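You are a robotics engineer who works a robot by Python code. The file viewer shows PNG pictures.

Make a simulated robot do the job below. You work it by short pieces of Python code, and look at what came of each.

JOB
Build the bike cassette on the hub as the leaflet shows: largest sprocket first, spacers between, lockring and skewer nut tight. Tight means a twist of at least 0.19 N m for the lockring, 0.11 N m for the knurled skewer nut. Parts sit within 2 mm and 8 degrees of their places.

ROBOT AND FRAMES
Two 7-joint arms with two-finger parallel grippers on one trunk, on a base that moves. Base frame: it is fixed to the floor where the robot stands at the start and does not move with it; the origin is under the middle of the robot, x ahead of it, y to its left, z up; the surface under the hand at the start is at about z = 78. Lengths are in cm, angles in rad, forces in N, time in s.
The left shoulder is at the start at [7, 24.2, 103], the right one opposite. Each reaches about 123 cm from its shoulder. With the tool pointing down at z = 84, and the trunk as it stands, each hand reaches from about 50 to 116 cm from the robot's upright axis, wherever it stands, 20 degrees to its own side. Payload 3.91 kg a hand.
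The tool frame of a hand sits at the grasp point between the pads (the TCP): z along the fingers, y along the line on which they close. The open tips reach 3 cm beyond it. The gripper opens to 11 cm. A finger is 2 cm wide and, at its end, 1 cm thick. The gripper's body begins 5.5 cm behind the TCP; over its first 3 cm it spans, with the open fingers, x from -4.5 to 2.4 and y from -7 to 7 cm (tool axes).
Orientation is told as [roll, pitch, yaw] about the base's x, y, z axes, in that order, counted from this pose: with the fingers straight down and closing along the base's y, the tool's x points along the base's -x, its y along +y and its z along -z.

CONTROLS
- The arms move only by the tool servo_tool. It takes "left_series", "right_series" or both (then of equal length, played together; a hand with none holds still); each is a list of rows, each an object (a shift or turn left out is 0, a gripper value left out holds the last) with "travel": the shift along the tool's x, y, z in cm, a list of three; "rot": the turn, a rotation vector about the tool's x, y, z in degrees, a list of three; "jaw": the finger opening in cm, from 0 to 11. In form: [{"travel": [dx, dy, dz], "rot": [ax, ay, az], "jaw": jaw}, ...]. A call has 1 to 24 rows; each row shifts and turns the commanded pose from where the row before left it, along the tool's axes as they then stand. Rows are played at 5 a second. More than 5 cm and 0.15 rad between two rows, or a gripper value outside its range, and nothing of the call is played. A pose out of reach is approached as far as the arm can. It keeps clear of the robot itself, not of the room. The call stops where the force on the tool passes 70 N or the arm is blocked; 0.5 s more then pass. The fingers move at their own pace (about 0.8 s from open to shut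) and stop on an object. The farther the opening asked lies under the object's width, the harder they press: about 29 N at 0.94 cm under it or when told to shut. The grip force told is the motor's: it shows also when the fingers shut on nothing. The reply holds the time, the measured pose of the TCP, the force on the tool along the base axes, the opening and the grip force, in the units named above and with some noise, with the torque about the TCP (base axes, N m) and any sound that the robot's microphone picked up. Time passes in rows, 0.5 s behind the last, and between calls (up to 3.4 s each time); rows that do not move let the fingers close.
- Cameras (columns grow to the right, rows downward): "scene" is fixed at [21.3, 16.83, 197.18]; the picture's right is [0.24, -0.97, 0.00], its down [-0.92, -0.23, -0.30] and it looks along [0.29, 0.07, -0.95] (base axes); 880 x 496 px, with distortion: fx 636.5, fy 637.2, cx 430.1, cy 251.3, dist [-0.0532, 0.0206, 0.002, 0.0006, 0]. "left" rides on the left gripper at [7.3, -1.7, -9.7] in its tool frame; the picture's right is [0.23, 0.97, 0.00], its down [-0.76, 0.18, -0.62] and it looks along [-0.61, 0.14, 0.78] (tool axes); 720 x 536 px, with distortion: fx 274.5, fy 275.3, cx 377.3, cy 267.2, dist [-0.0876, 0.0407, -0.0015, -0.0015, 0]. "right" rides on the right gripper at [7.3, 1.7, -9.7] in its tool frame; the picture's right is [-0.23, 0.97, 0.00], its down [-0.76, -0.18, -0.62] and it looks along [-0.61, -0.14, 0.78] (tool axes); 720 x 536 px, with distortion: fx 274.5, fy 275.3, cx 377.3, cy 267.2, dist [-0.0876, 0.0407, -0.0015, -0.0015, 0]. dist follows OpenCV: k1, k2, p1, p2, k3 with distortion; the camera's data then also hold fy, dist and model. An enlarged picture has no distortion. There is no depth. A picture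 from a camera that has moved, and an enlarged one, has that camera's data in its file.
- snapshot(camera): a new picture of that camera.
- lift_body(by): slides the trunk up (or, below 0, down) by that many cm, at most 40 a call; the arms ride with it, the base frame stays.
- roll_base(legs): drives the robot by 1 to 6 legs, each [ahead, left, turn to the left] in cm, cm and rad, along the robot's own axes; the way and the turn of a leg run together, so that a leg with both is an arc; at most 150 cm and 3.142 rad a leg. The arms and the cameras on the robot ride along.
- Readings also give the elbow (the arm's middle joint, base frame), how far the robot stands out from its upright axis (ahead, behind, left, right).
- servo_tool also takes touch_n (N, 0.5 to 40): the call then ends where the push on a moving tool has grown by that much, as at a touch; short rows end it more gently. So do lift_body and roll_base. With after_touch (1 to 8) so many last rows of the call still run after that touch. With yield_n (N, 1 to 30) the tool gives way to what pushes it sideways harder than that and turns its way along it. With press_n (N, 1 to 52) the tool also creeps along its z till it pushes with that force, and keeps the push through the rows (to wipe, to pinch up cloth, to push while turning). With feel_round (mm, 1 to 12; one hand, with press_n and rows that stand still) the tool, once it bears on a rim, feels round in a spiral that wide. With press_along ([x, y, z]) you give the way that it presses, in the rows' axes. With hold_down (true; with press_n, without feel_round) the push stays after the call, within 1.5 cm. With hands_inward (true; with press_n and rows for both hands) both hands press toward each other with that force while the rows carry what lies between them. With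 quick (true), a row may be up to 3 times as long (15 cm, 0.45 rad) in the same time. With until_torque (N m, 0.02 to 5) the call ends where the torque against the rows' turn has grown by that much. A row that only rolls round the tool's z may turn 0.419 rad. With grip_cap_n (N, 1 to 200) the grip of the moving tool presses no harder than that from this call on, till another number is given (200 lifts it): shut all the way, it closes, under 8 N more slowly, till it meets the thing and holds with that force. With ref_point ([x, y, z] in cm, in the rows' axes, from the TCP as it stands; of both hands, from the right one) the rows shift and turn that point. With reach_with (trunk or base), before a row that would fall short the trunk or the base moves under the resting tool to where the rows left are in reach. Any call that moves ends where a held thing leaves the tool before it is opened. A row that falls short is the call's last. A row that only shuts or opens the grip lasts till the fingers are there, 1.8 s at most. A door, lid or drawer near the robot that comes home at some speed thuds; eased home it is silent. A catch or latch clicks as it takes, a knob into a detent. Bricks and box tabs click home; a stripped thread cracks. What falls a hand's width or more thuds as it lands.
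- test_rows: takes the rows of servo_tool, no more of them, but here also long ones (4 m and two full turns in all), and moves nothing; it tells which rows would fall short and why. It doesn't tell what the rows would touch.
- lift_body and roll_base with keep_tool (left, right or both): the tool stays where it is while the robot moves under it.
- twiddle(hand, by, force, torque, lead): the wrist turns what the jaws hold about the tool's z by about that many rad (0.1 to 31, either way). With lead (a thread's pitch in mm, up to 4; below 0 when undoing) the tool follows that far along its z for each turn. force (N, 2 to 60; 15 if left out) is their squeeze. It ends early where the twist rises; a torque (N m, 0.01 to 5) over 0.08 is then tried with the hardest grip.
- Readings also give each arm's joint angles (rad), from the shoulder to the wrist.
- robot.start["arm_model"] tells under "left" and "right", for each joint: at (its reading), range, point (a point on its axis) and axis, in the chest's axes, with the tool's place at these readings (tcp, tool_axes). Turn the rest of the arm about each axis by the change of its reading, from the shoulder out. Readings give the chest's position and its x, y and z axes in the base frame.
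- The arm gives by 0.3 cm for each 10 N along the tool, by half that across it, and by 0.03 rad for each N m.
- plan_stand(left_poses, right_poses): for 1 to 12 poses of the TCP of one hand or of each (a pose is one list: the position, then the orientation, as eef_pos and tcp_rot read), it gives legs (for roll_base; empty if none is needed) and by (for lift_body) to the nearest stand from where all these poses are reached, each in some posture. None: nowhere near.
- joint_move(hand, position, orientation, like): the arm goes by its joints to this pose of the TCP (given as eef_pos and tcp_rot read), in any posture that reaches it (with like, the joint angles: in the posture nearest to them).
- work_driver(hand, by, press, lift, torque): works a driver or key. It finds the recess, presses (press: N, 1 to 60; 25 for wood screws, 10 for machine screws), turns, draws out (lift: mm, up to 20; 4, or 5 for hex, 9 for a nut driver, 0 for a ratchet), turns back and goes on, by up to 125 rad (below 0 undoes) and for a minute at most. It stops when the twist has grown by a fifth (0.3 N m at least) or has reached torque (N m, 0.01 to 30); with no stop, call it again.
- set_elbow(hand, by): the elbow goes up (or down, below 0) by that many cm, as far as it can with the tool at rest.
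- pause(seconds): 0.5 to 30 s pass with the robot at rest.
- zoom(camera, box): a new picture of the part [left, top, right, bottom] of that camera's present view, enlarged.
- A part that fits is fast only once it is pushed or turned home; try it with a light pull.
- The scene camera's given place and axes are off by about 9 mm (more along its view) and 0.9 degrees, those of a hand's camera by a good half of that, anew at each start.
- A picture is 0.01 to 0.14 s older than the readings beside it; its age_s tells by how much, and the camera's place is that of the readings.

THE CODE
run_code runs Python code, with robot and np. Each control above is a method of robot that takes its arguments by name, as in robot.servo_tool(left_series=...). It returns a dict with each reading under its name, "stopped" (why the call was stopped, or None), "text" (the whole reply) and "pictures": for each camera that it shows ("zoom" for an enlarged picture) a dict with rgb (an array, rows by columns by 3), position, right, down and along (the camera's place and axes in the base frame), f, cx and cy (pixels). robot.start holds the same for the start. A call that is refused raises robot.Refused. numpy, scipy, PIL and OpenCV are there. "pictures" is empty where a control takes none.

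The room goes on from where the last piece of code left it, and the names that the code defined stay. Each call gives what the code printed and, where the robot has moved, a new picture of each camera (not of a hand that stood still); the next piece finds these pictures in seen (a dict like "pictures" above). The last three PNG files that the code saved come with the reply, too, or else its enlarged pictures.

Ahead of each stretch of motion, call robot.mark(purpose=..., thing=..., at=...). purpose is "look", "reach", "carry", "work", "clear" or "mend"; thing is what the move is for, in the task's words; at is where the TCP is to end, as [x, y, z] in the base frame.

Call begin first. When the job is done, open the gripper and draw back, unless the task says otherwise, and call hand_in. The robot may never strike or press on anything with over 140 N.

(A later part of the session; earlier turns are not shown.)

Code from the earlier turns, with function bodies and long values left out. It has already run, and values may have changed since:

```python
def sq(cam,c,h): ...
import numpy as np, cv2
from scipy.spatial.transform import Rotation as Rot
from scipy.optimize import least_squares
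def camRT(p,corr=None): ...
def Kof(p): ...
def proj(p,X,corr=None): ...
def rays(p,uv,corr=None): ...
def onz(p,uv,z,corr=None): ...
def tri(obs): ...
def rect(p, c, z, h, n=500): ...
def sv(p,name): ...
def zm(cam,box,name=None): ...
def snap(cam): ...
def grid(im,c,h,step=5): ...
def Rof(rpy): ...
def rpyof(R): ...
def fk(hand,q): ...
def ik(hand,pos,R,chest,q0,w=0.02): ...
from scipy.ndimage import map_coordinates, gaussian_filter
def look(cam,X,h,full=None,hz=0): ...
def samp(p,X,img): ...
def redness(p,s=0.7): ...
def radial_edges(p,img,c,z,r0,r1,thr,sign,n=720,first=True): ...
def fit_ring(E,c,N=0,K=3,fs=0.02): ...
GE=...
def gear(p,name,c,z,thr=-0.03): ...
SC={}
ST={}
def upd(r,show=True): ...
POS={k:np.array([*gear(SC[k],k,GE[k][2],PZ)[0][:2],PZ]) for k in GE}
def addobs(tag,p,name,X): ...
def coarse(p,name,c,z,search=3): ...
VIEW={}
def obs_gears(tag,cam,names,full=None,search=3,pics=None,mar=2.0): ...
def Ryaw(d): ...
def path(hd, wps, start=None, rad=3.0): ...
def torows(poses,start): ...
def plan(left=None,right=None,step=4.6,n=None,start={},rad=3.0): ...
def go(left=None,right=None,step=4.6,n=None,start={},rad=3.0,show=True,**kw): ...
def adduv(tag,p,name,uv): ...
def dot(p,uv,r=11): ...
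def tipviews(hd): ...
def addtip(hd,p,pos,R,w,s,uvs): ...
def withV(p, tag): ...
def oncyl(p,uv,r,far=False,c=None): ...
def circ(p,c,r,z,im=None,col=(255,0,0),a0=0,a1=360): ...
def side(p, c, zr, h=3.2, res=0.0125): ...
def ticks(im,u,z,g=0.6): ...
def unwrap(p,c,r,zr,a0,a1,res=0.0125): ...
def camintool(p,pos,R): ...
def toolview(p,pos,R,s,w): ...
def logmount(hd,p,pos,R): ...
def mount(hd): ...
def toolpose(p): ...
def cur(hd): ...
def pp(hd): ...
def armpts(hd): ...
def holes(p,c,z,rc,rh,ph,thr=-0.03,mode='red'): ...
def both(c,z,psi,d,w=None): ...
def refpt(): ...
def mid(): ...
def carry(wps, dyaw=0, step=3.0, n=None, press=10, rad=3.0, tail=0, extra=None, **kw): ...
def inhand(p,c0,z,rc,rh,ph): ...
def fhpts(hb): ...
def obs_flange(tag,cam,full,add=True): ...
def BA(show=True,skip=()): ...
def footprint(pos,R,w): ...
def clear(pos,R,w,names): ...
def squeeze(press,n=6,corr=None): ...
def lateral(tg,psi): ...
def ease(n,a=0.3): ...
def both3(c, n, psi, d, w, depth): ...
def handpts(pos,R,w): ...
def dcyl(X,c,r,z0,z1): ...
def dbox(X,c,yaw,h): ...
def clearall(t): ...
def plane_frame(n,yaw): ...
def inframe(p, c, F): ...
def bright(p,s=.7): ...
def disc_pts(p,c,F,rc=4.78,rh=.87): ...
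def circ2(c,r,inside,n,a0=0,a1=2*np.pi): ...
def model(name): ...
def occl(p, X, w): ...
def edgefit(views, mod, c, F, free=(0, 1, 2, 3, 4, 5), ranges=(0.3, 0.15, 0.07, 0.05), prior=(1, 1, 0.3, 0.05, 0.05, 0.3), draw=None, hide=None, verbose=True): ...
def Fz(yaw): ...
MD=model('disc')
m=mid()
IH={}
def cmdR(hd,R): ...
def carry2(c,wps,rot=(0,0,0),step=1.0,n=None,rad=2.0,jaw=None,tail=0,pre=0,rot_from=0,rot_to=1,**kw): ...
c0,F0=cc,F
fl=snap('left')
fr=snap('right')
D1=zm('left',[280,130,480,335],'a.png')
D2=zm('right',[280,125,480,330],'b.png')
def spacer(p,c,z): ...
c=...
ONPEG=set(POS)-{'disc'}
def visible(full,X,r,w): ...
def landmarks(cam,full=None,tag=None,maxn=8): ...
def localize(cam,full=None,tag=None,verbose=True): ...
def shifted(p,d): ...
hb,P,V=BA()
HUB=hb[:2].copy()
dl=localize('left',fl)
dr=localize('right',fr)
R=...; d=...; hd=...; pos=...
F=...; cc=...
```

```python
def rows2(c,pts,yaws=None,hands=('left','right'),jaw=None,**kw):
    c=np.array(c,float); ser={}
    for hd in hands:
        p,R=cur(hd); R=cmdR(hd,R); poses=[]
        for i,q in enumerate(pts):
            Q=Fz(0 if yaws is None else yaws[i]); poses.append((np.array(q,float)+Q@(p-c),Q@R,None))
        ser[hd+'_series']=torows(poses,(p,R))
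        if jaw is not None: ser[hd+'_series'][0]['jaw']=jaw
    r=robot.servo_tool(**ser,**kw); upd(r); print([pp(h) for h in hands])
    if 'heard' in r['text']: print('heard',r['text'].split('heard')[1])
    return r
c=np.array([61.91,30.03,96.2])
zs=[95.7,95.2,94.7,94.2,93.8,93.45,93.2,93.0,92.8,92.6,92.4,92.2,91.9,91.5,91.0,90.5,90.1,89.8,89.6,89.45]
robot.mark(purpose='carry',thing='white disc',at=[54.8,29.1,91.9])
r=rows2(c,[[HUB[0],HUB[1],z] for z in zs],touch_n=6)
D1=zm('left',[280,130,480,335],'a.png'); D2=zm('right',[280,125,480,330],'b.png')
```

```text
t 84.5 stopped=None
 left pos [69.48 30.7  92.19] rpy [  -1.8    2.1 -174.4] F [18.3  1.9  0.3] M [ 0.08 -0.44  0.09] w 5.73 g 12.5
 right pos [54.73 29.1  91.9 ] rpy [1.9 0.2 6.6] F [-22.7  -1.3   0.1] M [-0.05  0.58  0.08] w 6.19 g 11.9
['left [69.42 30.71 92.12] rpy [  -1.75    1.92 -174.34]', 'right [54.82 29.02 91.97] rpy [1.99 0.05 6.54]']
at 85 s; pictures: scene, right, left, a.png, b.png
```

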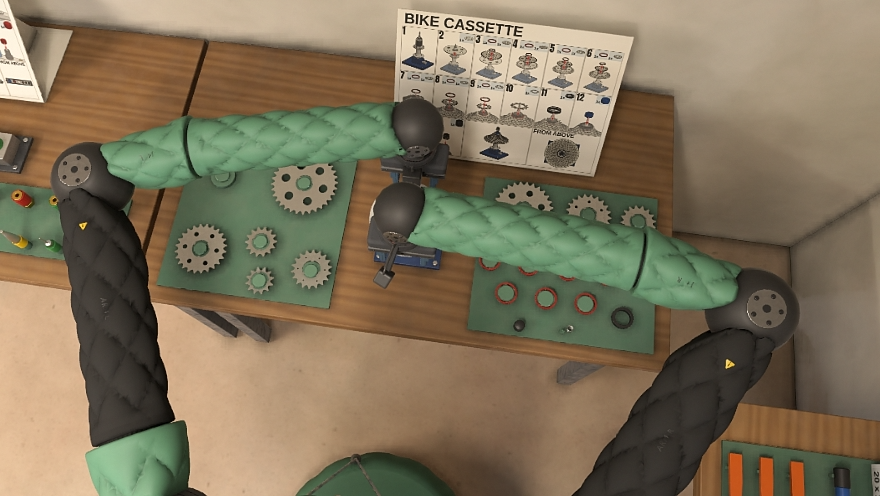

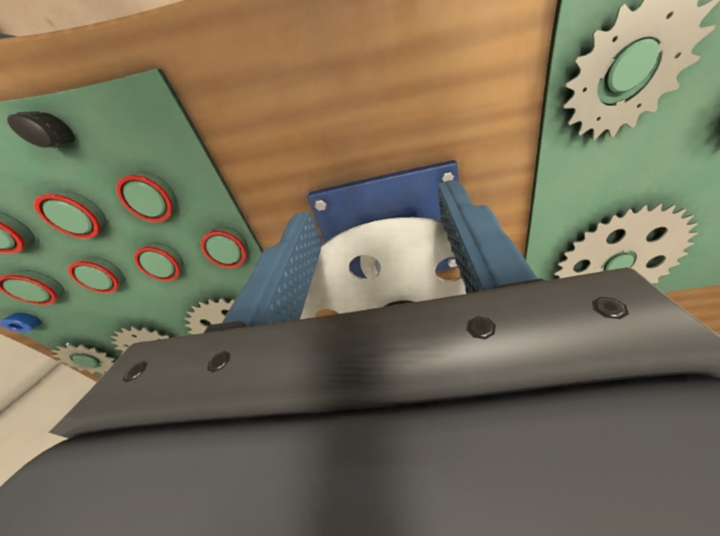

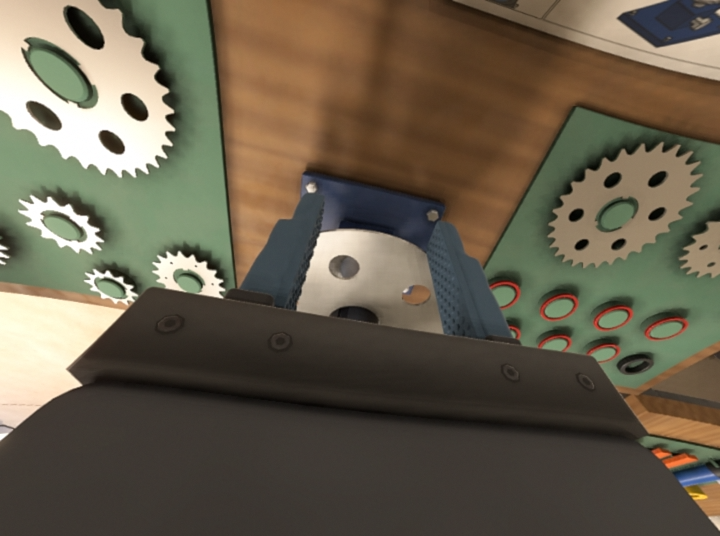

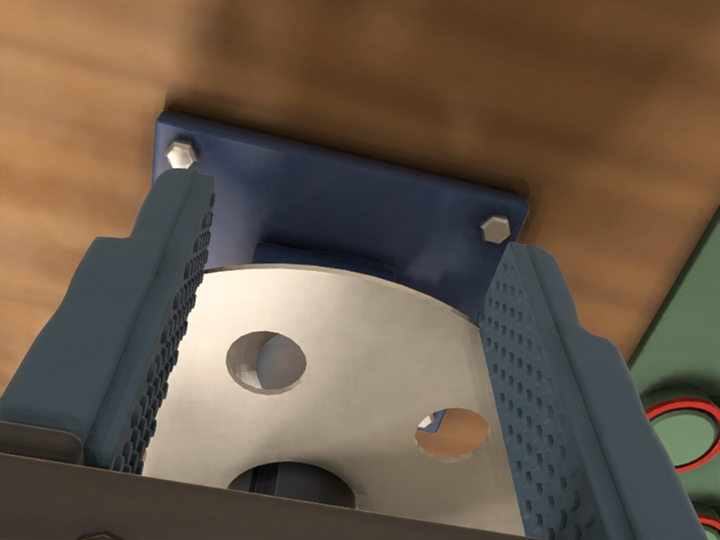

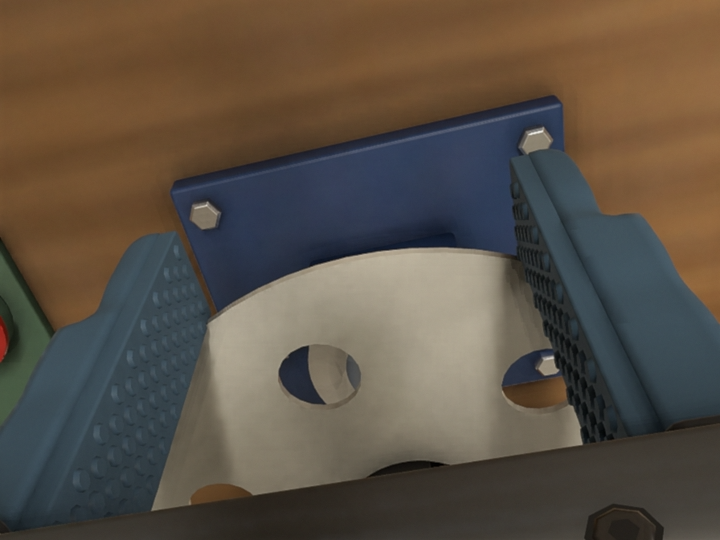

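```python
def start_cmd(hd):
    # estimated commanded pose: measured pose less the give under load
    p,R=cur(hd); F=np.array(ST[hd+'_wrist_force']); z=R[:,2]
    if np.linalg.norm(F)<2.5: return p,R
    return p-0.015*F-0.015*z*(F@z),cmdR(hd,R)
st={hd:start_cmd(hd) for hd in('left','right')}
robot.mark(purpose='clear',thing='white disc',at=[54.8,29.1,95])
rows=[{'travel':[0,0,0.1]},{'jaw':10.0}]
r=upd(robot.servo_tool(left_series=rows,right_series=rows))
c=POS['L32']
W=[both(HUB,95.5,7,7.3,10.3),both((64.5,44),94.5,18,6.6,10.5),both(c,85.5,26,5.95,10.5)]
Lw=[w[0] for w in W]; Rw=[w[1] for w in W]
t=robot.test_rows(**plan(Lw,Rw))['text']; print(t)
if 'every row' in t:
    robot.mark(purpose='reach',thing='largest sprocket',at=Rw[-1][0].round(1).tolist())
    r=go(Lw,Rw,step=3.8); print(Lw[-1][0],Rw[-1][0]); print(pp('left'),pp('right'),ST['right_elbow'])
```

```text
t 88.1 stopped=None
 left pos [69.04 30.77 92.08] rpy [  -1.5    1.5 -174.5] F [0.7 0.  0.1] M [ 0.01 -0.01 -0.01] w 9.94 g 0.1
 right pos [55.24 29.03 91.79] rpy [ 2.2 -1.2  6.1] F [ 0.  -0.4  0.1] M [0.   0.   0.03] w 9.99 g 0.0
every row is in reach
rows 12
t 91.0 stopped=None
 left pos [73.37 56.37 85.6 ] rpy [  -0.2   -0.3 -154.4] F [ 0.7 -0.4 -0.6] M [-0.01 -0.04  0.  ] w 10.47 g 0.1
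 right pos [62.58 51.22 85.37] rpy [-0.2  0.1 26.1] F [1.3 0.8 0.2] M [ 0.   -0.01  0.01] w 10.51 g 0.0
[73.507 56.323 85.5  ] [62.811 51.106 85.5  ]
left [73.47 56.31 85.65] rpy [  -0.06   -0.37 -154.36] right [62.79 51.24 85.29] rpy [-0.3   0.04 26.09] [55.64, 1.3, 110.45]
at 91 s; pictures: scene, right, left
```

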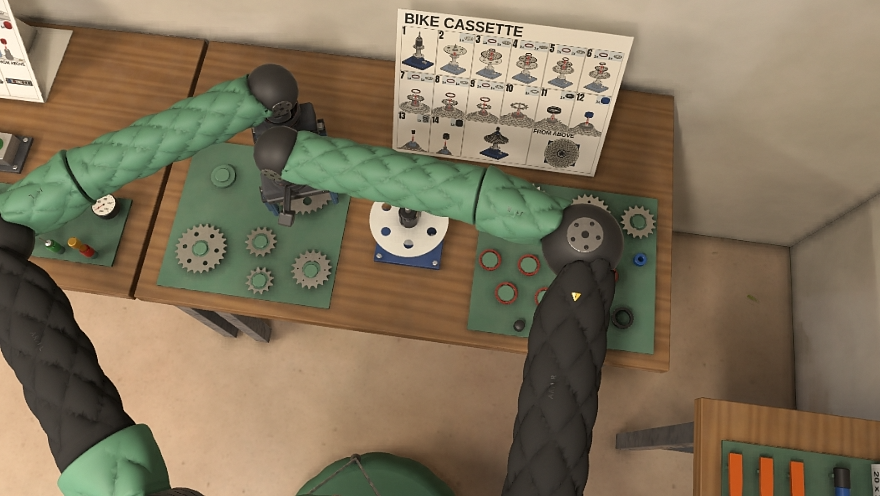

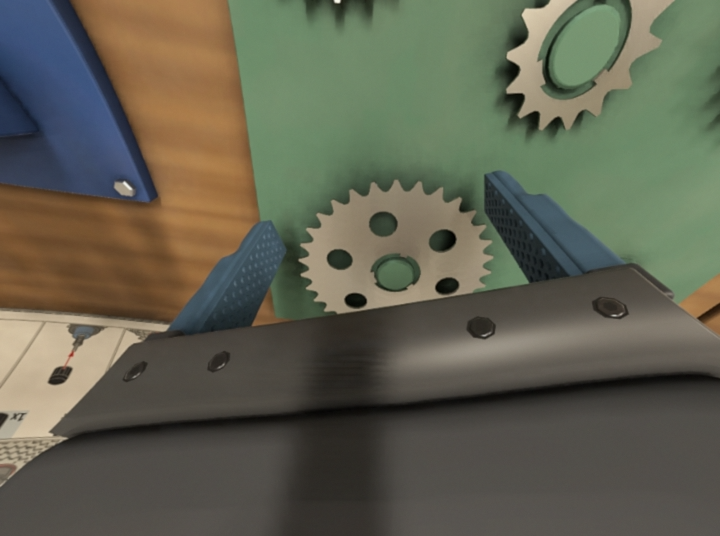

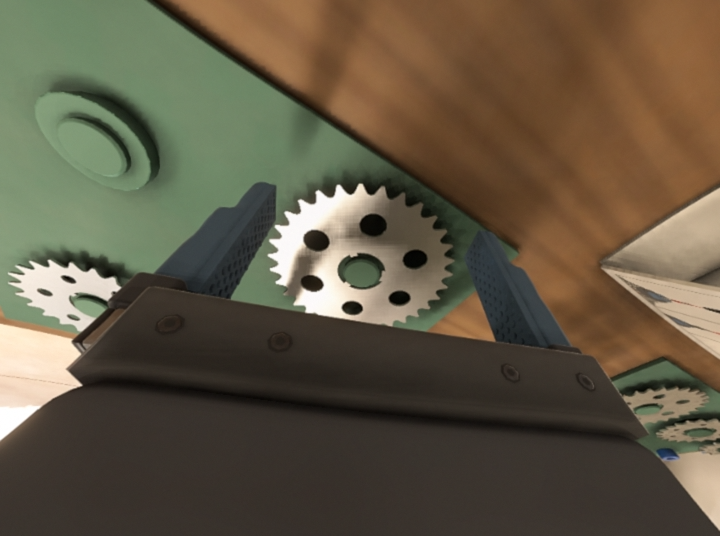

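```python
fs=snap('scene'); fl=snap('left'); fr=snap('right')
Sx=look('scene',[HUB[0],HUB[1],89.4],7.6,fs)
edgefit([(Sx,None)],MD,[HUB[0],HUB[1],89.35],Fz(22.5),draw='a.png',prior=(.04,.04,.5,.05,.05,.3),hide=lambda p,X:(X[:,0]>HUB[0]+.5))
def profile(p,k,x,z):
    N,Ro,_=GE[k]; E=radial_edges(p,redness(p),x[:2],z,max(Ro-.9,1.85),Ro+.3,-0.03,-1,n=2880); d=E-x[:2]; r=np.hypot(*d.T); th=(np.arctan2(d[:,1],d[:,0])-x[3])*N/(2*np.pi); f=np.abs(th-np.round(th))
    return np.array([np.median(r[(f>=a)&(f<a+.025)]) for a in np.arange(0,.5,.025)])
for k in('L32','R28','L24','R21','L18','R16','L14','L12'):
    x,e,n=gear(SC[k],k,POS[k],POS[k][2]); print(k,'%.2f'%np.degrees(x[3]),profile(SC[k],k,x,POS[k][2]).round(2))
p,x=VIEW['r5','L14']; print(profile(p,'L14',x,79.75).round(2))
pr=look('right',POS['L32'],7,fr); pl=look('left',POS['L32'],7,fl)
sv(np.hstack([rect(p,x[:2],79.85,3.3,660),rect(pr,POS['L32']+[-2.5,-1.2,0],79.86,5,660)]),'b.png')
```

```text
fit c [62.07  30.005 89.213] tilt [-0.03 -0.18] yaw 21.97 n [182] med 0.003 inl 0.96
L32 3.32 [6.8  6.8  6.79 6.77 6.72 6.65 6.58 6.51 6.46 6.4  6.35 6.31 6.27 6.23 6.19 6.17 6.16 6.15 6.14 6.13]
R28 3.65 [5.99 5.99 5.98 5.96 5.9  5.84 5.77 5.71 5.64 5.59 5.54 5.5  5.45 5.41 5.38 5.36 5.35 5.34 5.33 5.32]
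L24 5.81 [5.19 5.19 5.18 5.16 5.09 5.02 4.96 4.89 4.83 4.78 4.73 4.68 4.64 4.59 4.56 4.55 4.54 4.53 4.52 4.51]
R21 1.51 [4.58 4.58 4.57 4.55 4.48 4.41 4.35 4.28 4.22 4.17 4.12 4.07 4.03 3.99 3.96 3.94 3.93 3.92 3.91 3.9 ]
L18 -9.19 [3.98 3.98 3.97 3.94 3.87 3.8  3.74 3.67 3.61 3.56 3.51 3.47 3.43 3.38 3.35 3.34 3.33 3.32 3.31 3.3 ]
R16 -6.72 [3.57 3.57 3.57 3.54 3.47 3.4  3.33 3.27 3.2  3.15 3.1  3.06 3.01 2.97 2.94 2.93 2.92 2.91 2.9  2.89]
L14 2.24 [3.17 3.17 3.17 3.14 3.06 2.99 2.92 2.86 2.8  2.75 2.7  2.65 2.61 2.57 2.54 2.53 2.52 2.51 2.49 2.49]
L12 -4.18 [2.77 2.77 2.77 2.74 2.66 2.59 2.52 2.46 2.4  2.34 2.3  2.25 2.21 2.17 2.14 2.13 2.12 2.1  2.09 2.08]
[3.17 3.18 3.17 3.14 3.07 3.   2.94 2.88 2.82 2.76 2.71 2.67 2.63 2.58 2.56 2.54 2.53 2.52 2.51 2.5 ]
at 91 s; pictures: a.png, b.png
```

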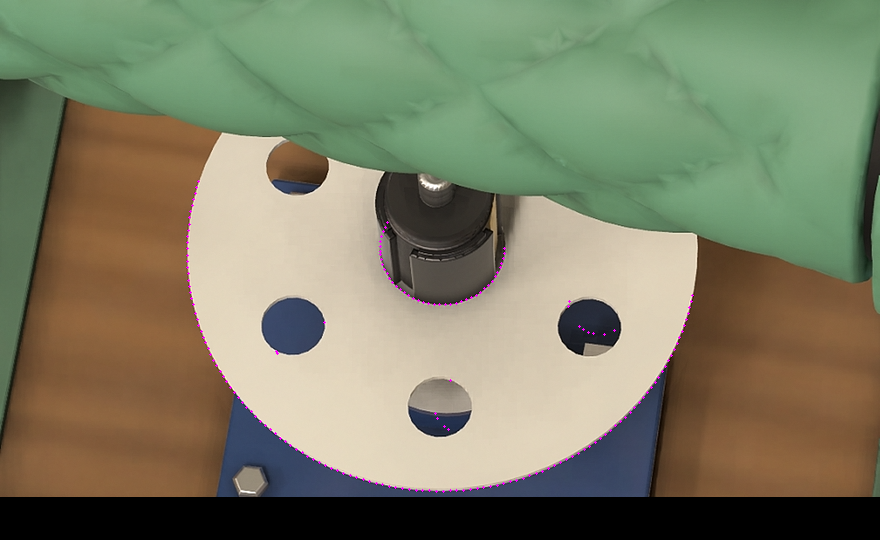

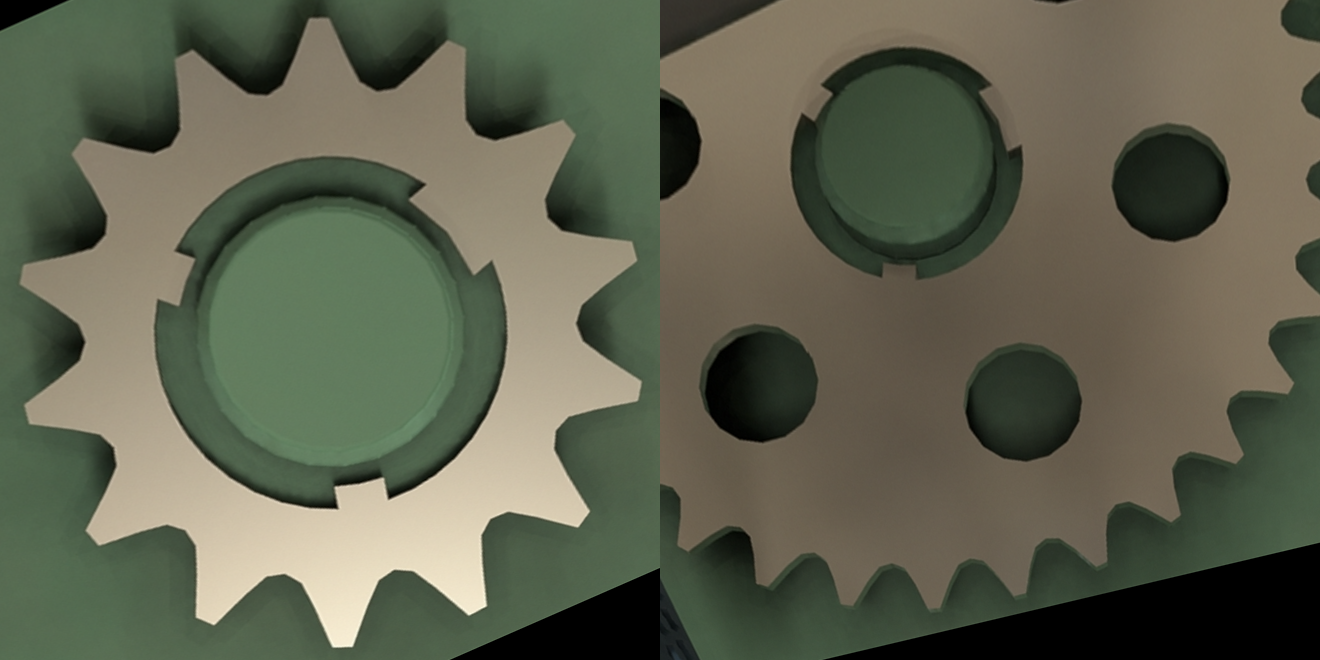

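```python
RT={'L32':6.80,'R28':5.99,'L24':5.19,'R21':4.58,'L18':3.98,'R16':3.57,'L14':3.17,'L12':2.77}
HO={'L32':(4.0,.88),'R28':(3.57,.67),'L24':(3.2,.45),'R21':(2.88,.3)}
KEY={'L32':-64.2,'R28':-99.2,'L24':-54.2,'R21':-84.2,'L18':-109.2,'R16':-74.2,'L14':-49.2,'L12':-94.2}; HK=-84.2
def polypts(V,ds=.12):
    Pp=[];Nn=[]
    for a,b in zip(V,np.roll(V,-1,0)):
        L=np.linalg.norm(b-a); n=max(1,int(L/ds)); t=(b-a)/L
        for s in (np.arange(n)+.5)/n: Pp.append(a+(b-a)*s); Nn.append([t[1],-t[0]])
    return np.array(Pp),np.array(Nn)
def pol(r,a): return np.array([r*np.cos(a),r*np.sin(a)])
def model(name):
    # frame: x toward the wide tab, origin in the mid-plane
    if name=='disc': return MD
    if name=='spacer':
        L=[circ2((0,0),2.08,False,90),circ2((0,0),1.77,True,72)]; t=.25
    else:
        N=GE[name][0]; R=RT[name]; t=.18
        V=np.array([pol(R+dr,(k+f)*2*np.pi/N) for k in range(N) for f,dr in((-.36,-.63),(-.22,-.385),(-.08,0),(.08,0),(.22,-.385),(.36,-.63),(.5,-.69))]); L=[polypts(V,.2)]
        V=[]
        for a0,hw,hw2 in((0,17,8.5),(120,8.5,8.5),(240,8.5,17)):
            V+=[pol(1.76,np.radians(a0-hw))]+[pol(1.56,np.radians(a)) for a in np.linspace(a0-hw*1.05,a0+hw*1.05,3)]+[pol(1.76,np.radians(a)) for a in np.linspace(a0+hw,a0+120-hw2,16)[:-1]]
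        p_,n_=polypts(np.array(V),.09); L.append((p_,-n_))
        if name in HO: L+=[circ2(pol(HO[name][0],np.radians(30+60*k)),HO[name][1],True,int(12+24*HO[name][1])) for k in range(6)]
    return np.vstack([l[0] for l in L]),np.vstack([l[1] for l in L]),t
def edgefit(views,mod,c,F,free=(0,1,2,3,4,5),ranges=(.25,.12,.06,.05),prior=(1,1,.3,.05,.05,.3),draw=None,hide=None,verbose=True):
    Pm,Nm,th=mod; c0=np.array(c,float); F0=np.array(F,float)
    imgs=[np.sqrt(gaussian_filter(p['rgb'].astype(float),(.8,.8,0))+4) for p,w in views]; x=np.zeros(6); free=list(free)
    def pose(x): return c0+x[:3],Rot.from_rotvec([x[3],x[4],0]).as_matrix()@F0@Rot.from_rotvec([0,0,x[5]]).as_matrix()
    for rg in ranges:
        c,F=pose(x); M=[]
        for (p,w),img in zip(views,imgs):
            _,t=camRT(p); tl=F.T@(t-c); face=((tl[:2]-Pm)*Nm).sum(1)>0; Nw=np.c_[Nm,0*Nm[:,0]]@F.T; s=np.arange(-rg,rg+1e-6,.006); H,W=img.shape[:2]; G=0; ok=np.ones(len(Pm),bool)
            for zz in(np.where(face,-th/2,th/2),np.full(len(Pm),th/2)):
                Pl=np.c_[Pm,zz]; X=Pl@F.T+c; uv=proj(p,X[:,None]+s[None,:,None]*Nw[:,None])
                ok&=((uv[...,0]>2)&(uv[...,0]<W-3)&(uv[...,1]>2)&(uv[...,1]<H-3)).all(1)
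                v=np.stack([map_coordinates(img[...,k],[uv[...,1],uv[...,0]],order=1,mode='nearest') for k in range(3)],-1)
                g=np.gradient(v,axis=1); gm=g.mean(2,keepdims=True); G=G+np.sqrt(gaussian_filter(np.sqrt((gm[...,0]**2)+6*((g-gm)**2).sum(2)),(0,1.5))+.004)
            if w is not None: ok&=~occl(p,X+rg*Nw,w)&~occl(p,X-rg*Nw,w)
            if hide is not None: ok&=~hide(p,X)
            k=(G*np.exp(-.5*(s/(1.6*rg))**2)).argmax(1); gk=G[np.arange(len(k)),k]; ok&=(k>0)&(k<len(s)-1)&(gk>.28)
            q=uv[np.arange(len(k)),k][ok]; o,D=rays(p,q) if ok.any() else (t,np.zeros((0,3))); M.append((Pl[ok],Nm[ok],o,D,q))
        def res(y):
            xx=x.copy(); xx[free]=y; c,F=pose(xx); out=[]
            for Pl,N,o,D,q in M:
                ol=F.T@(o-c); Dl=D@F; Q=ol+Dl*((Pl[:,2]-ol[2])/Dl[:,2])[:,None]; out.append(((Q-Pl)[:,:2]*N).sum(1))
            return np.concatenate(out)
        fsc=max(.012,rg/4)
        def rob(y):
            e=res(y); xx=x.copy(); xx[free]=y
            return np.r_[np.sign(e)*fsc*np.sqrt(np.log1p((e/fsc)**2)),.04*xx/np.array(prior)]
        sol=least_squares(rob,x[free]); x[free]=sol.x
    c,F=pose(x); e=res(x[free]); edgefit.q=(float(np.mean(abs(e)<.03)),len(e))
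    if verbose: print('fit c',c,'tilt',np.degrees(F[:2,2]).round(2),'yaw %.2f'%np.degrees(np.arctan2(F[1,0],F[0,0])),'n',[len(m[0]) for m in M],'med %.3f inl %.2f'%(np.median(abs(e)),np.mean(abs(e)<.03)))
    if draw:
        ims=[]
        for (p,w),m in zip(views,M):
            im=p['rgb'].copy()
            for u in proj(p,m[0]@F.T+c): cv2.circle(im,(int(round(u[0])),int(round(u[1]))),1,(255,0,255),-1)
            ims.append(np.pad(im,((0,540-im.shape[0]),(0,0),(0,0))))
        sv(np.hstack(ims),draw)
    return c,F
MOD={k:model(k) for k in list(RT)+['spacer']}
ERR={}
for hd,p in(('left',pl),('right',pr)):
    c,F=edgefit([(p,ST[hd+'_width'])],MOD['L32'],POS['L32']-[0,0,.07],Fz(KEY['L32']),draw=hd+'.png',prior=(1,1,.3,.01,.01,.3)); ERR[hd]=c
c,F=edgefit([(SC['L32'],None)],MOD['L32'],POS['L32']-[0,0,.07],Fz(KEY['L32']),prior=(1,1,.02,.01,.01,.3))
```

```text
fit c [68.196 53.704 79.692] tilt [0.04 0.15] yaw -63.97 n [487] med 0.008 inl 0.91
fit c [68.276 53.81  79.648] tilt [-0.17 -0.09] yaw -63.99 n [358] med 0.009 inl 0.91
fit c [68.163 53.733 79.7  ] tilt [0.25 0.17] yaw -64.19 n [604] med 0.014 inl 0.91
at 91 s; pictures: left.png, right.png
```

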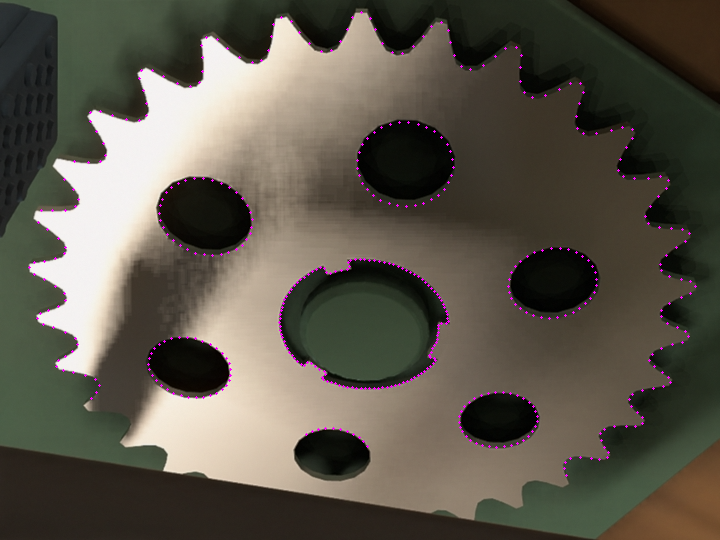

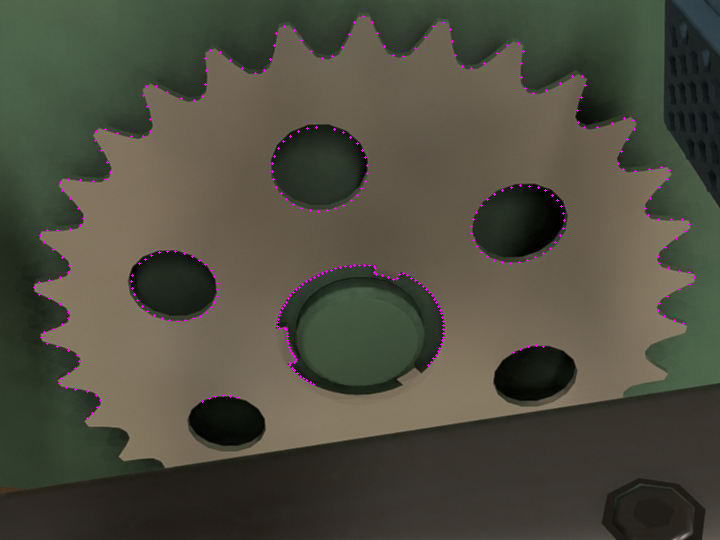

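```python
l=both3(ERR['left'],[0,0,1],26,6.02,9.6,.42)[0]; rr=both3(ERR['right'],[0,0,1],26,6.02,9.6,.42)[1]
robot.mark(purpose='reach',thing='largest sprocket',at=rr[0].round(1).tolist())
r=go([l],[rr],n=4); print(l[0],rr[0],pp('left'),pp('right'))
ok=not r['stopped'] and max(np.linalg.norm(ST[h+'_wrist_force']) for h in('left','right'))<3
for hd in('left','right'):
    p=zm(hd,[230,160,510,350]); c,F=edgefit([(p,ST[hd+'_width'])],MOD['L32'],ERR[hd],Fz(-64),prior=(1,1,.3,.01,.01,.3)); pos,R=toolpose(p); t=R.T@(c-pos); print(hd,'in tool',t); ok&=abs(t[0]+6.02)<.22 and abs(t[1])<.25 and 2.3<t[2]<2.78
if ok:
    rows=[{'jaw':8.3},{'jaw':6.2},{'travel':[0,0,0]}]
    r=upd(robot.servo_tool(left_series=rows,right_series=rows,grip_cap_n=20)); print(pp('left'),pp('right'))
D1=zm('left',[230,160,510,350],'a.png'); D2=zm('right',[230,150,510,340],'b.png')
```

```text
rows 4
t 92.2 stopped=None
 left pos [73.68 56.57 82.12] rpy [   0.2    0.1 -154.1] F [ 0.3 -0.1  0.5] M [ 0.01 -0.01  0.  ] w 9.61 g 0.1
 right pos [62.74 51.1  82.22] rpy [-0.2  0.3 26.2] F [ 0.2  0.6 -0.3] M [ 0.    0.   -0.01] w 9.60 g 0.0
[73.606 56.343 82.272] [62.866 51.171 82.228] left [73.65 56.27 82.24] rpy [   0.11   -0.1  -154.05] right [62.92 51.1  82.29] rpy [-0.06  0.19 26.08]
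fit c [68.131 53.596 79.647] tilt [-0.2   0.05] yaw -63.91 n [268] med 0.007 inl 0.94
left in tool [-6.126 -0.019  2.599]
fit c [68.307 53.681 79.622] tilt [0.11 0.13] yaw -64.10 n [211] med 0.008 inl 0.87
right in tool [-5.981 -0.042  2.646]
t 98.3 stopped=None
 left pos [74.14 56.78 82.19] rpy [  -0.1    1.4 -153.8] F [19.7 10.6 -0.5] M [ 0.4  -0.43 -0.06] w 6.67 g 14.0
 right pos [62.16 51.01 82.11] rpy [-0.3  1.6 26.1] F [-19.6 -10.6  -0.4] M [-0.4   0.48 -0.08] w 6.68 g 14.3
left [74.17 56.66 82.37] rpy [  -0.18    1.14 -153.61] right [62.48 50.99 82.14] rpy [-0.31  1.46 25.99]
at 98 s; pictures: scene, right, left, a.png, b.png
```

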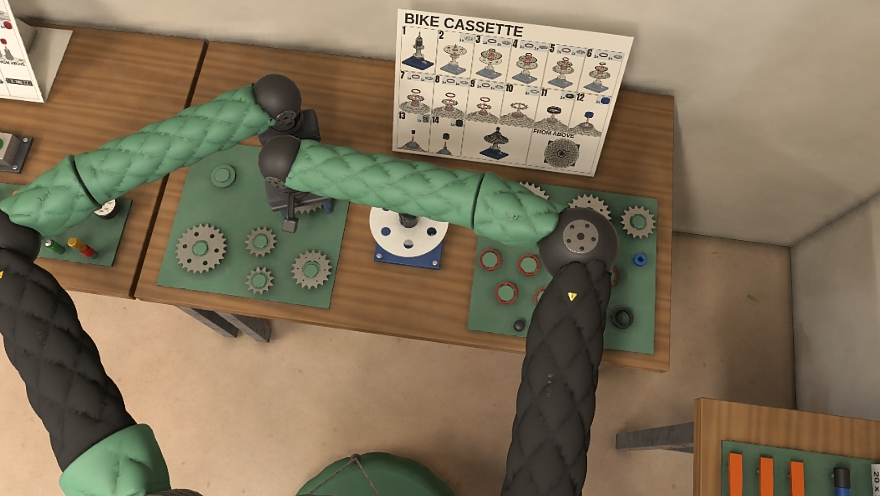

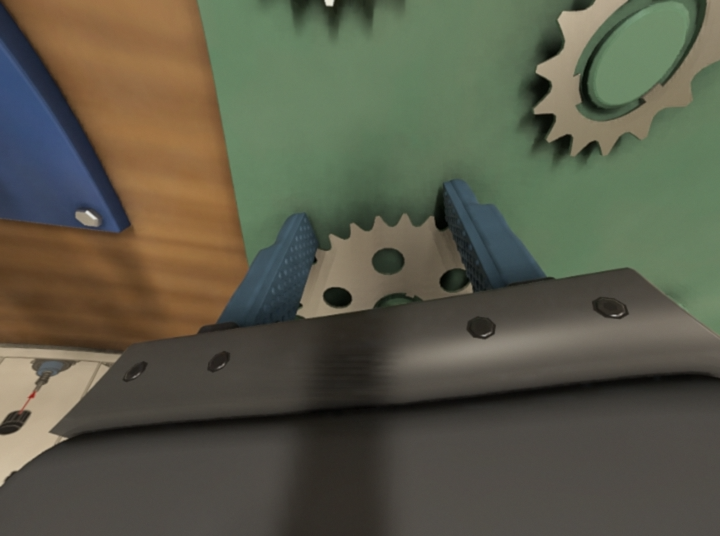

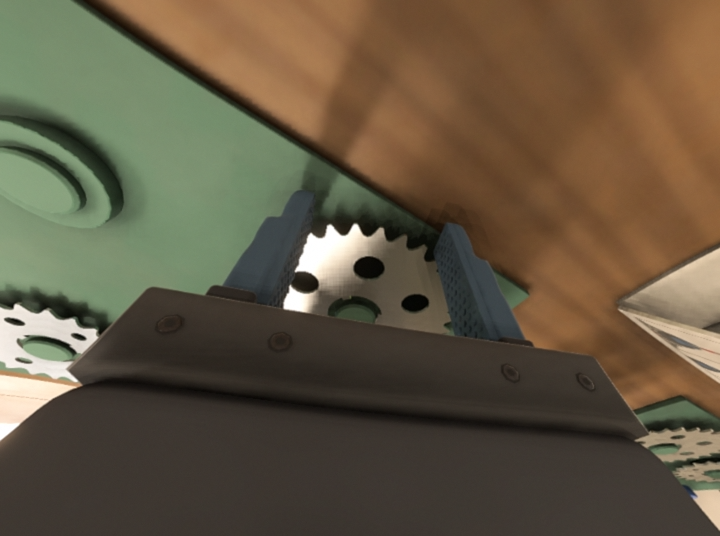

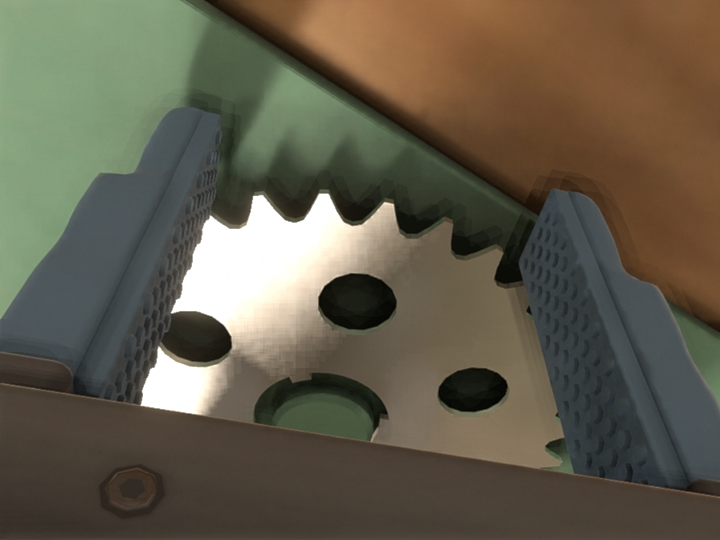

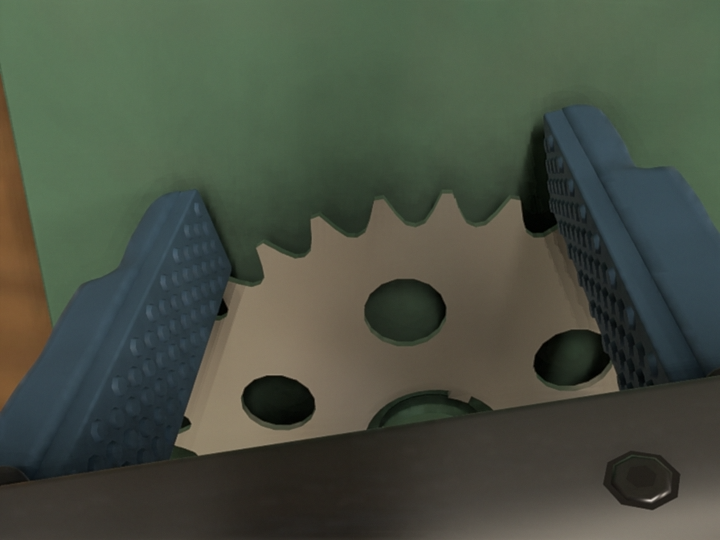

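```python
def held2(name,c,F,draw=None,loc=False):
    out=[]
    for hd in('left','right'):
        p=zm(hd,[270,165,490,340]); d=localize(hd) if loc else np.zeros(3)
        c1,F1_=edgefit([(shifted(p,d),ST[hd+'_width'])],MOD[name],c,F,prior=(1,1,.3,.02,.02,.3),draw=draw and hd+'.png'); pos,R=toolpose(p)
        IH[hd]=(R.T@(c1-pos-d),R.T@F1_); print('  ',hd,'in tool',IH[hd][0]); out.append((c1,F1_))
    return (out[0][0]+out[1][0])/2,Rot.from_matrix([out[0][1],out[1][1]]).mean().as_matrix()
def bygrip():
    o=[(cur(hd),IH[hd]) for hd in('left','right')]
    return np.mean([p+R@a for (p,R),(a,B_) in o],0),Rot.from_matrix([R@B_ for (p,R),(a,B_) in o]).mean().as_matrix()
yawof=lambda F: np.degrees(np.arctan2(F[1,0],F[0,0]))
c,F=held2('L32',[68.25,53.75,79.65],Fz(-64))
robot.mark(purpose='carry',thing='largest sprocket',at=[57,38.5,101.4])
r=carry2(c,[c+[0,0,2.2],[63.5,39.3,98.8]],rot=(0,0,HK-yawof(F)),n=24,rad=1.5,jaw=4.3,rot_from=.12,grip_cap_n=14)
```

```text
fit c [68.3   53.808 79.81 ] tilt [-1.03 -0.3 ] yaw -64.80 n [174] med 0.009 inl 0.96
   left in tool [-6.578 -0.048  2.432]
fit c [68.389 53.801 79.561] tilt [-0.1   0.45] yaw -65.45 n [105] med 0.008 inl 0.89
   right in tool [-6.607 -0.051  2.409]
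rows 24
t 103.6 stopped=None
 left pos [ 69.9   40.05 101.23] rpy [  -0.3    1.1 -173.1] F [22.4  7.5 -1. ] M [ 0.16 -0.55 -0.4 ] w 6.63 g 11.8
 right pos [ 56.57  38.61 101.2 ] rpy [-0.3  1.3  6.9] F [-23.   -8.7  -0.4] M [-0.09  0.61 -0.31] w 6.50 g 13.1
left [ 69.97  39.99 101.32] rpy [  -0.34    1.15 -173.04] right [ 56.74  38.6  101.26] rpy [-0.32  0.96  6.69] mid [ 63.35  39.29 101.28]
at 104 s; pictures: scene, right, left, 381_zoom.png, 382_zoom.png
```

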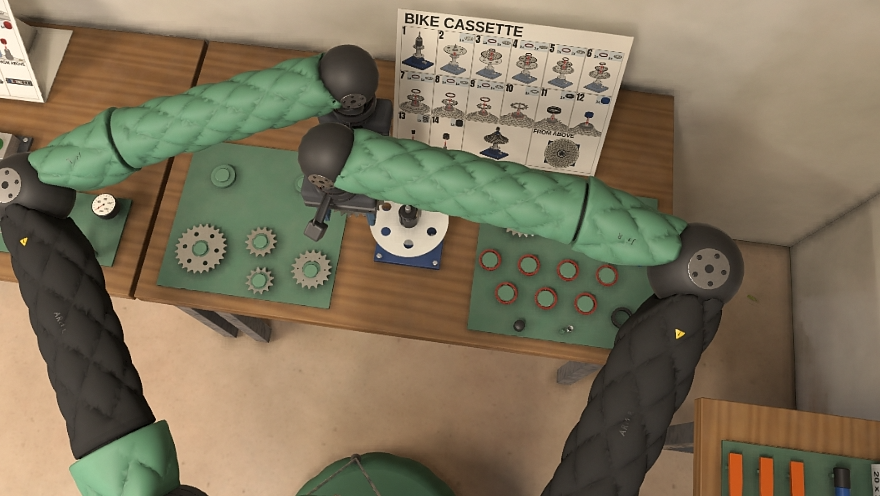

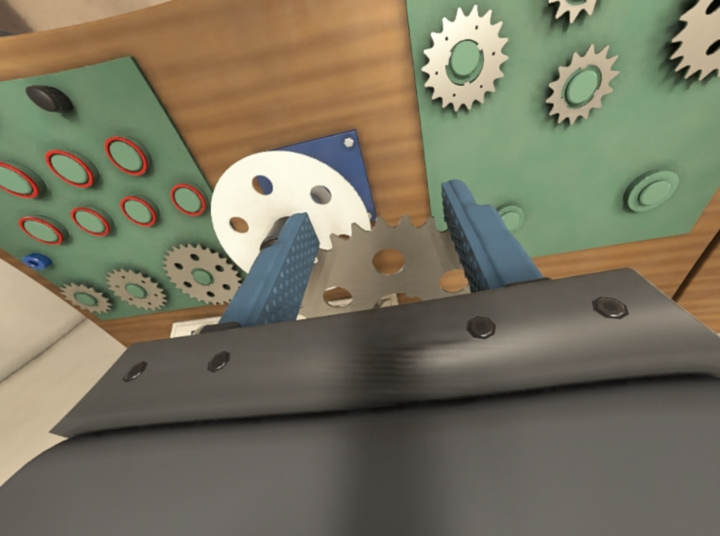

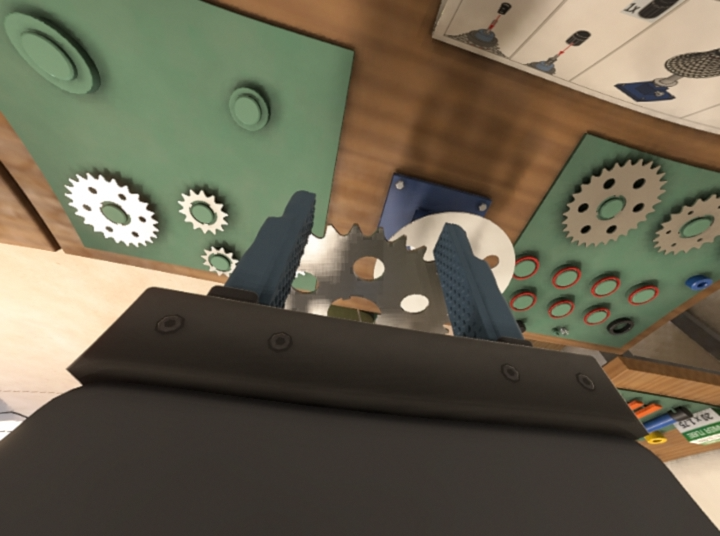

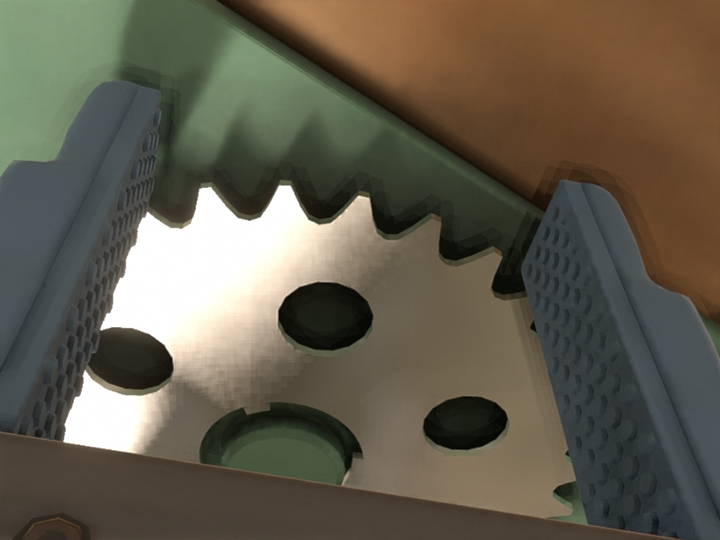

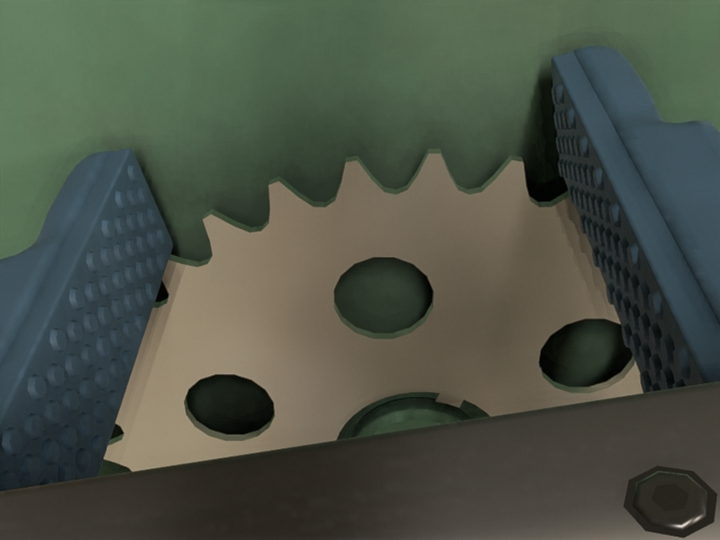

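```python
c,F=bygrip(); c,F=held2('L32',c,F)
robot.mark(purpose='carry',thing='largest sprocket',at=[55.5,29.2,96.9])
r=carry2(c,[[HUB[0],HUB[1],98.8],[HUB[0],HUB[1],94.4]],rot=(0,0,HK-yawof(F)),step=1.1,rad=.8)
c,F=bygrip(); c,F=held2('L32',c,F,draw=True,loc=True); print('off',c[:2]-HUB,c[2],yawof(F)-HK)
```

```text
fit c [63.434 39.272 98.685] tilt [-1.4   0.17] yaw -84.38 n [164] med 0.008 inl 0.85
   left in tool [-6.648 -0.056  2.485]
fit c [63.378 39.295 98.661] tilt [-0.52  0.2 ] yaw -85.13 n [103] med 0.010 inl 0.86
   right in tool [-6.705 -0.072  2.454]
rows 18
t 110.7 stopped=None
 left pos [68.47 30.79 97.03] rpy [  -0.5    1.4 -172.5] F [24.7  7.4  0.6] M [ 0.25 -0.58 -0.26] w 6.56 g 13.0
 right pos [55.23 29.17 96.98] rpy [0.1 1.4 7.4] F [-25.2  -6.2  -1.7] M [-0.27  0.64 -0.19] w 6.48 g 12.0
left [68.41 30.71 97.02] rpy [  -0.45    1.2  -172.41] right [55.41 29.11 97.04] rpy [-0.1   1.18  7.16] mid [61.92 29.9  97.02]
left view error [ 0.012  0.113 -0.005] ['R28', 'L14', 'L12'] res [0.01 0.01 0.  ]
fit c [61.87  30.012 94.389] tilt [-1.08 -0.27] yaw -84.08 n [166] med 0.011 inl 0.87
   left in tool [-6.662 -0.065  2.473]
right view error [-0.126  0.024 -0.097] ['L18', 's1'] res [0.05 0.02]
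fit c [61.901 29.884 94.353] tilt [-0.1 -0. ] yaw -84.70 n [103] med 0.010 inl 0.85
   right in tool [-6.711 -0.075  2.471]
off [-0.134 -0.042] 94.37078094512106 -0.18919245475227342
at 115 s; pictures: scene, right, left, left.png, right.png
```

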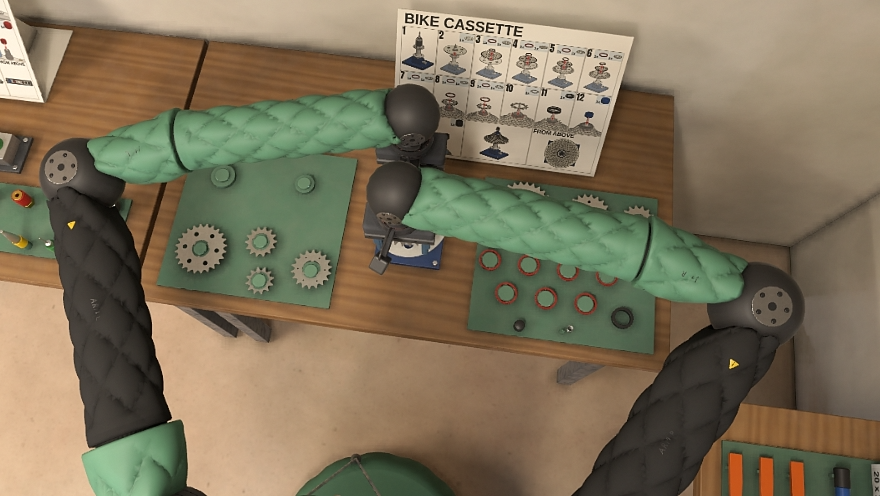

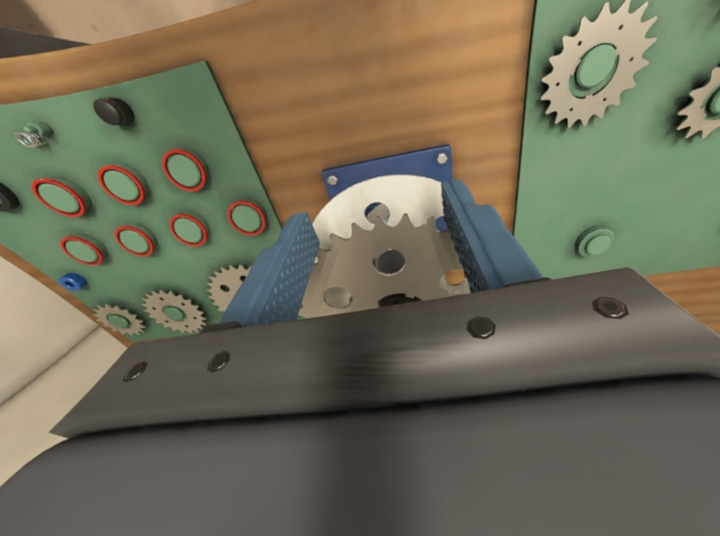

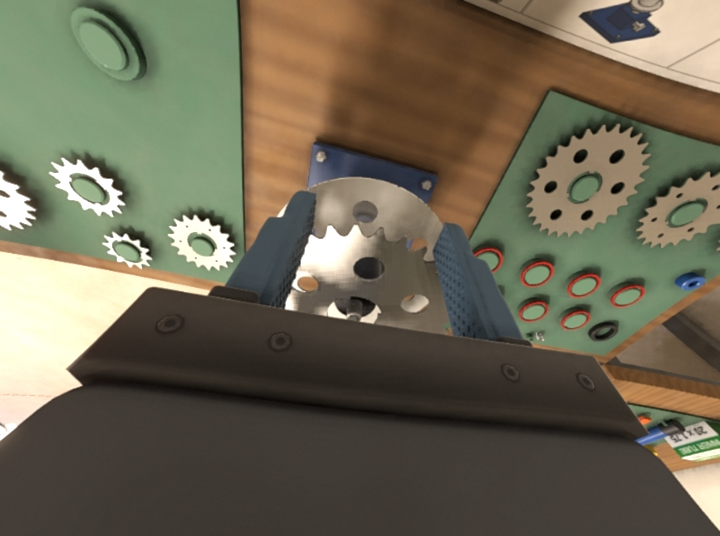

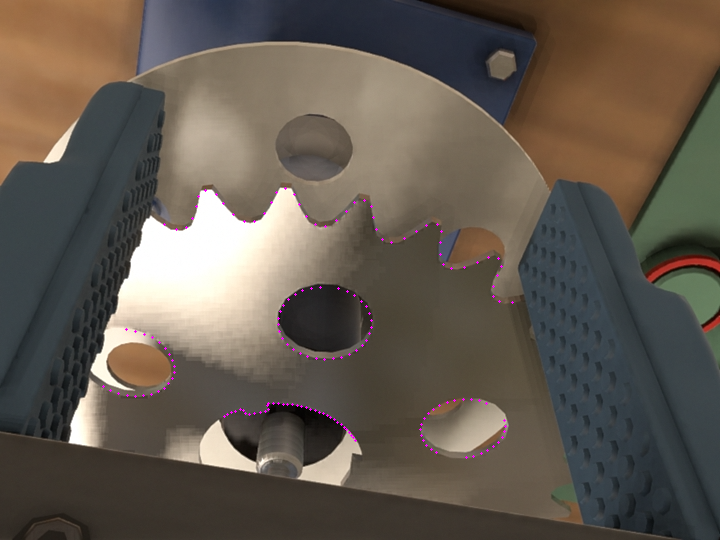

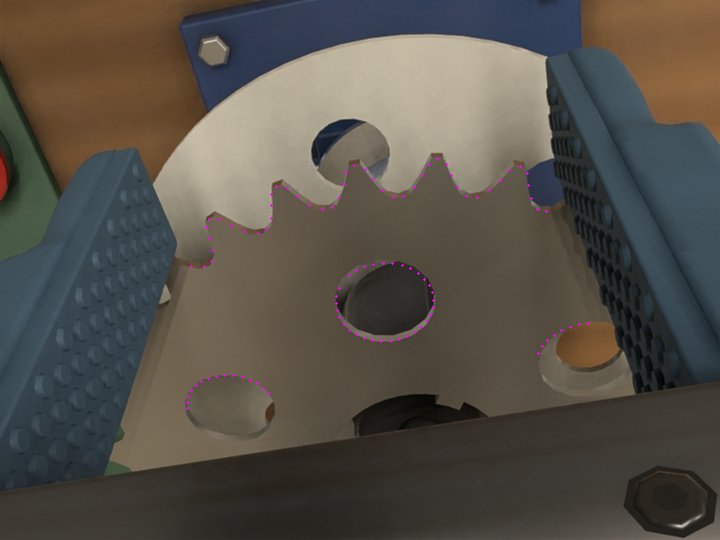

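```python
c=np.array([61.89,29.97,94.37])
zs=[94.1,93.85,93.6,93.4,93.2,93.0,92.8,92.6,92.4,92.2,91.9,91.5,91.1,90.7,90.4,90.15,90.0]
robot.mark(purpose='carry',thing='largest sprocket',at=[55.5,29.2,92.6])
r=rows2(c,[[HUB[0],HUB[1],z] for z in zs],touch_n=6)
c,F=bygrip(); c,F=held2('L32',c,F,draw=True); print('off',c[:2]-HUB,c[2],yawof(F)-HK)
```

```text
t 118.6 stopped=None
 left pos [68.56 30.89 92.54] rpy [  -0.4    1.3 -172.3] F [23.5  4.1 -1.3] M [ 0.15 -0.6  -0.12] w 6.55 g 12.5
 right pos [55.49 29.1  92.49] rpy [0.1 1.3 7.5] F [-23.9  -4.9  -1. ] M [-0.14  0.61 -0.09] w 6.47 g 11.9
['left [68.51 30.76 92.61] rpy [  -0.47    1.26 -172.26]', 'right [55.47 29.16 92.34] rpy [0.12 1.04 7.54]']
fit c [61.962 29.946 89.968] tilt [-1.5  -0.16] yaw -83.64 n [171] med 0.009 inl 0.90
   left in tool [-6.653 -0.043  2.497]
fit c [62.085 29.966 89.756] tilt [-0.33 -0.12] yaw -84.36 n [100] med 0.009 inl 0.94
   right in tool [-6.71  -0.08   2.444]
off [ 0.004 -0.034] 89.86209828943181 0.1980331599381202
at 120 s; pictures: scene, right, left, left.png, right.png
```

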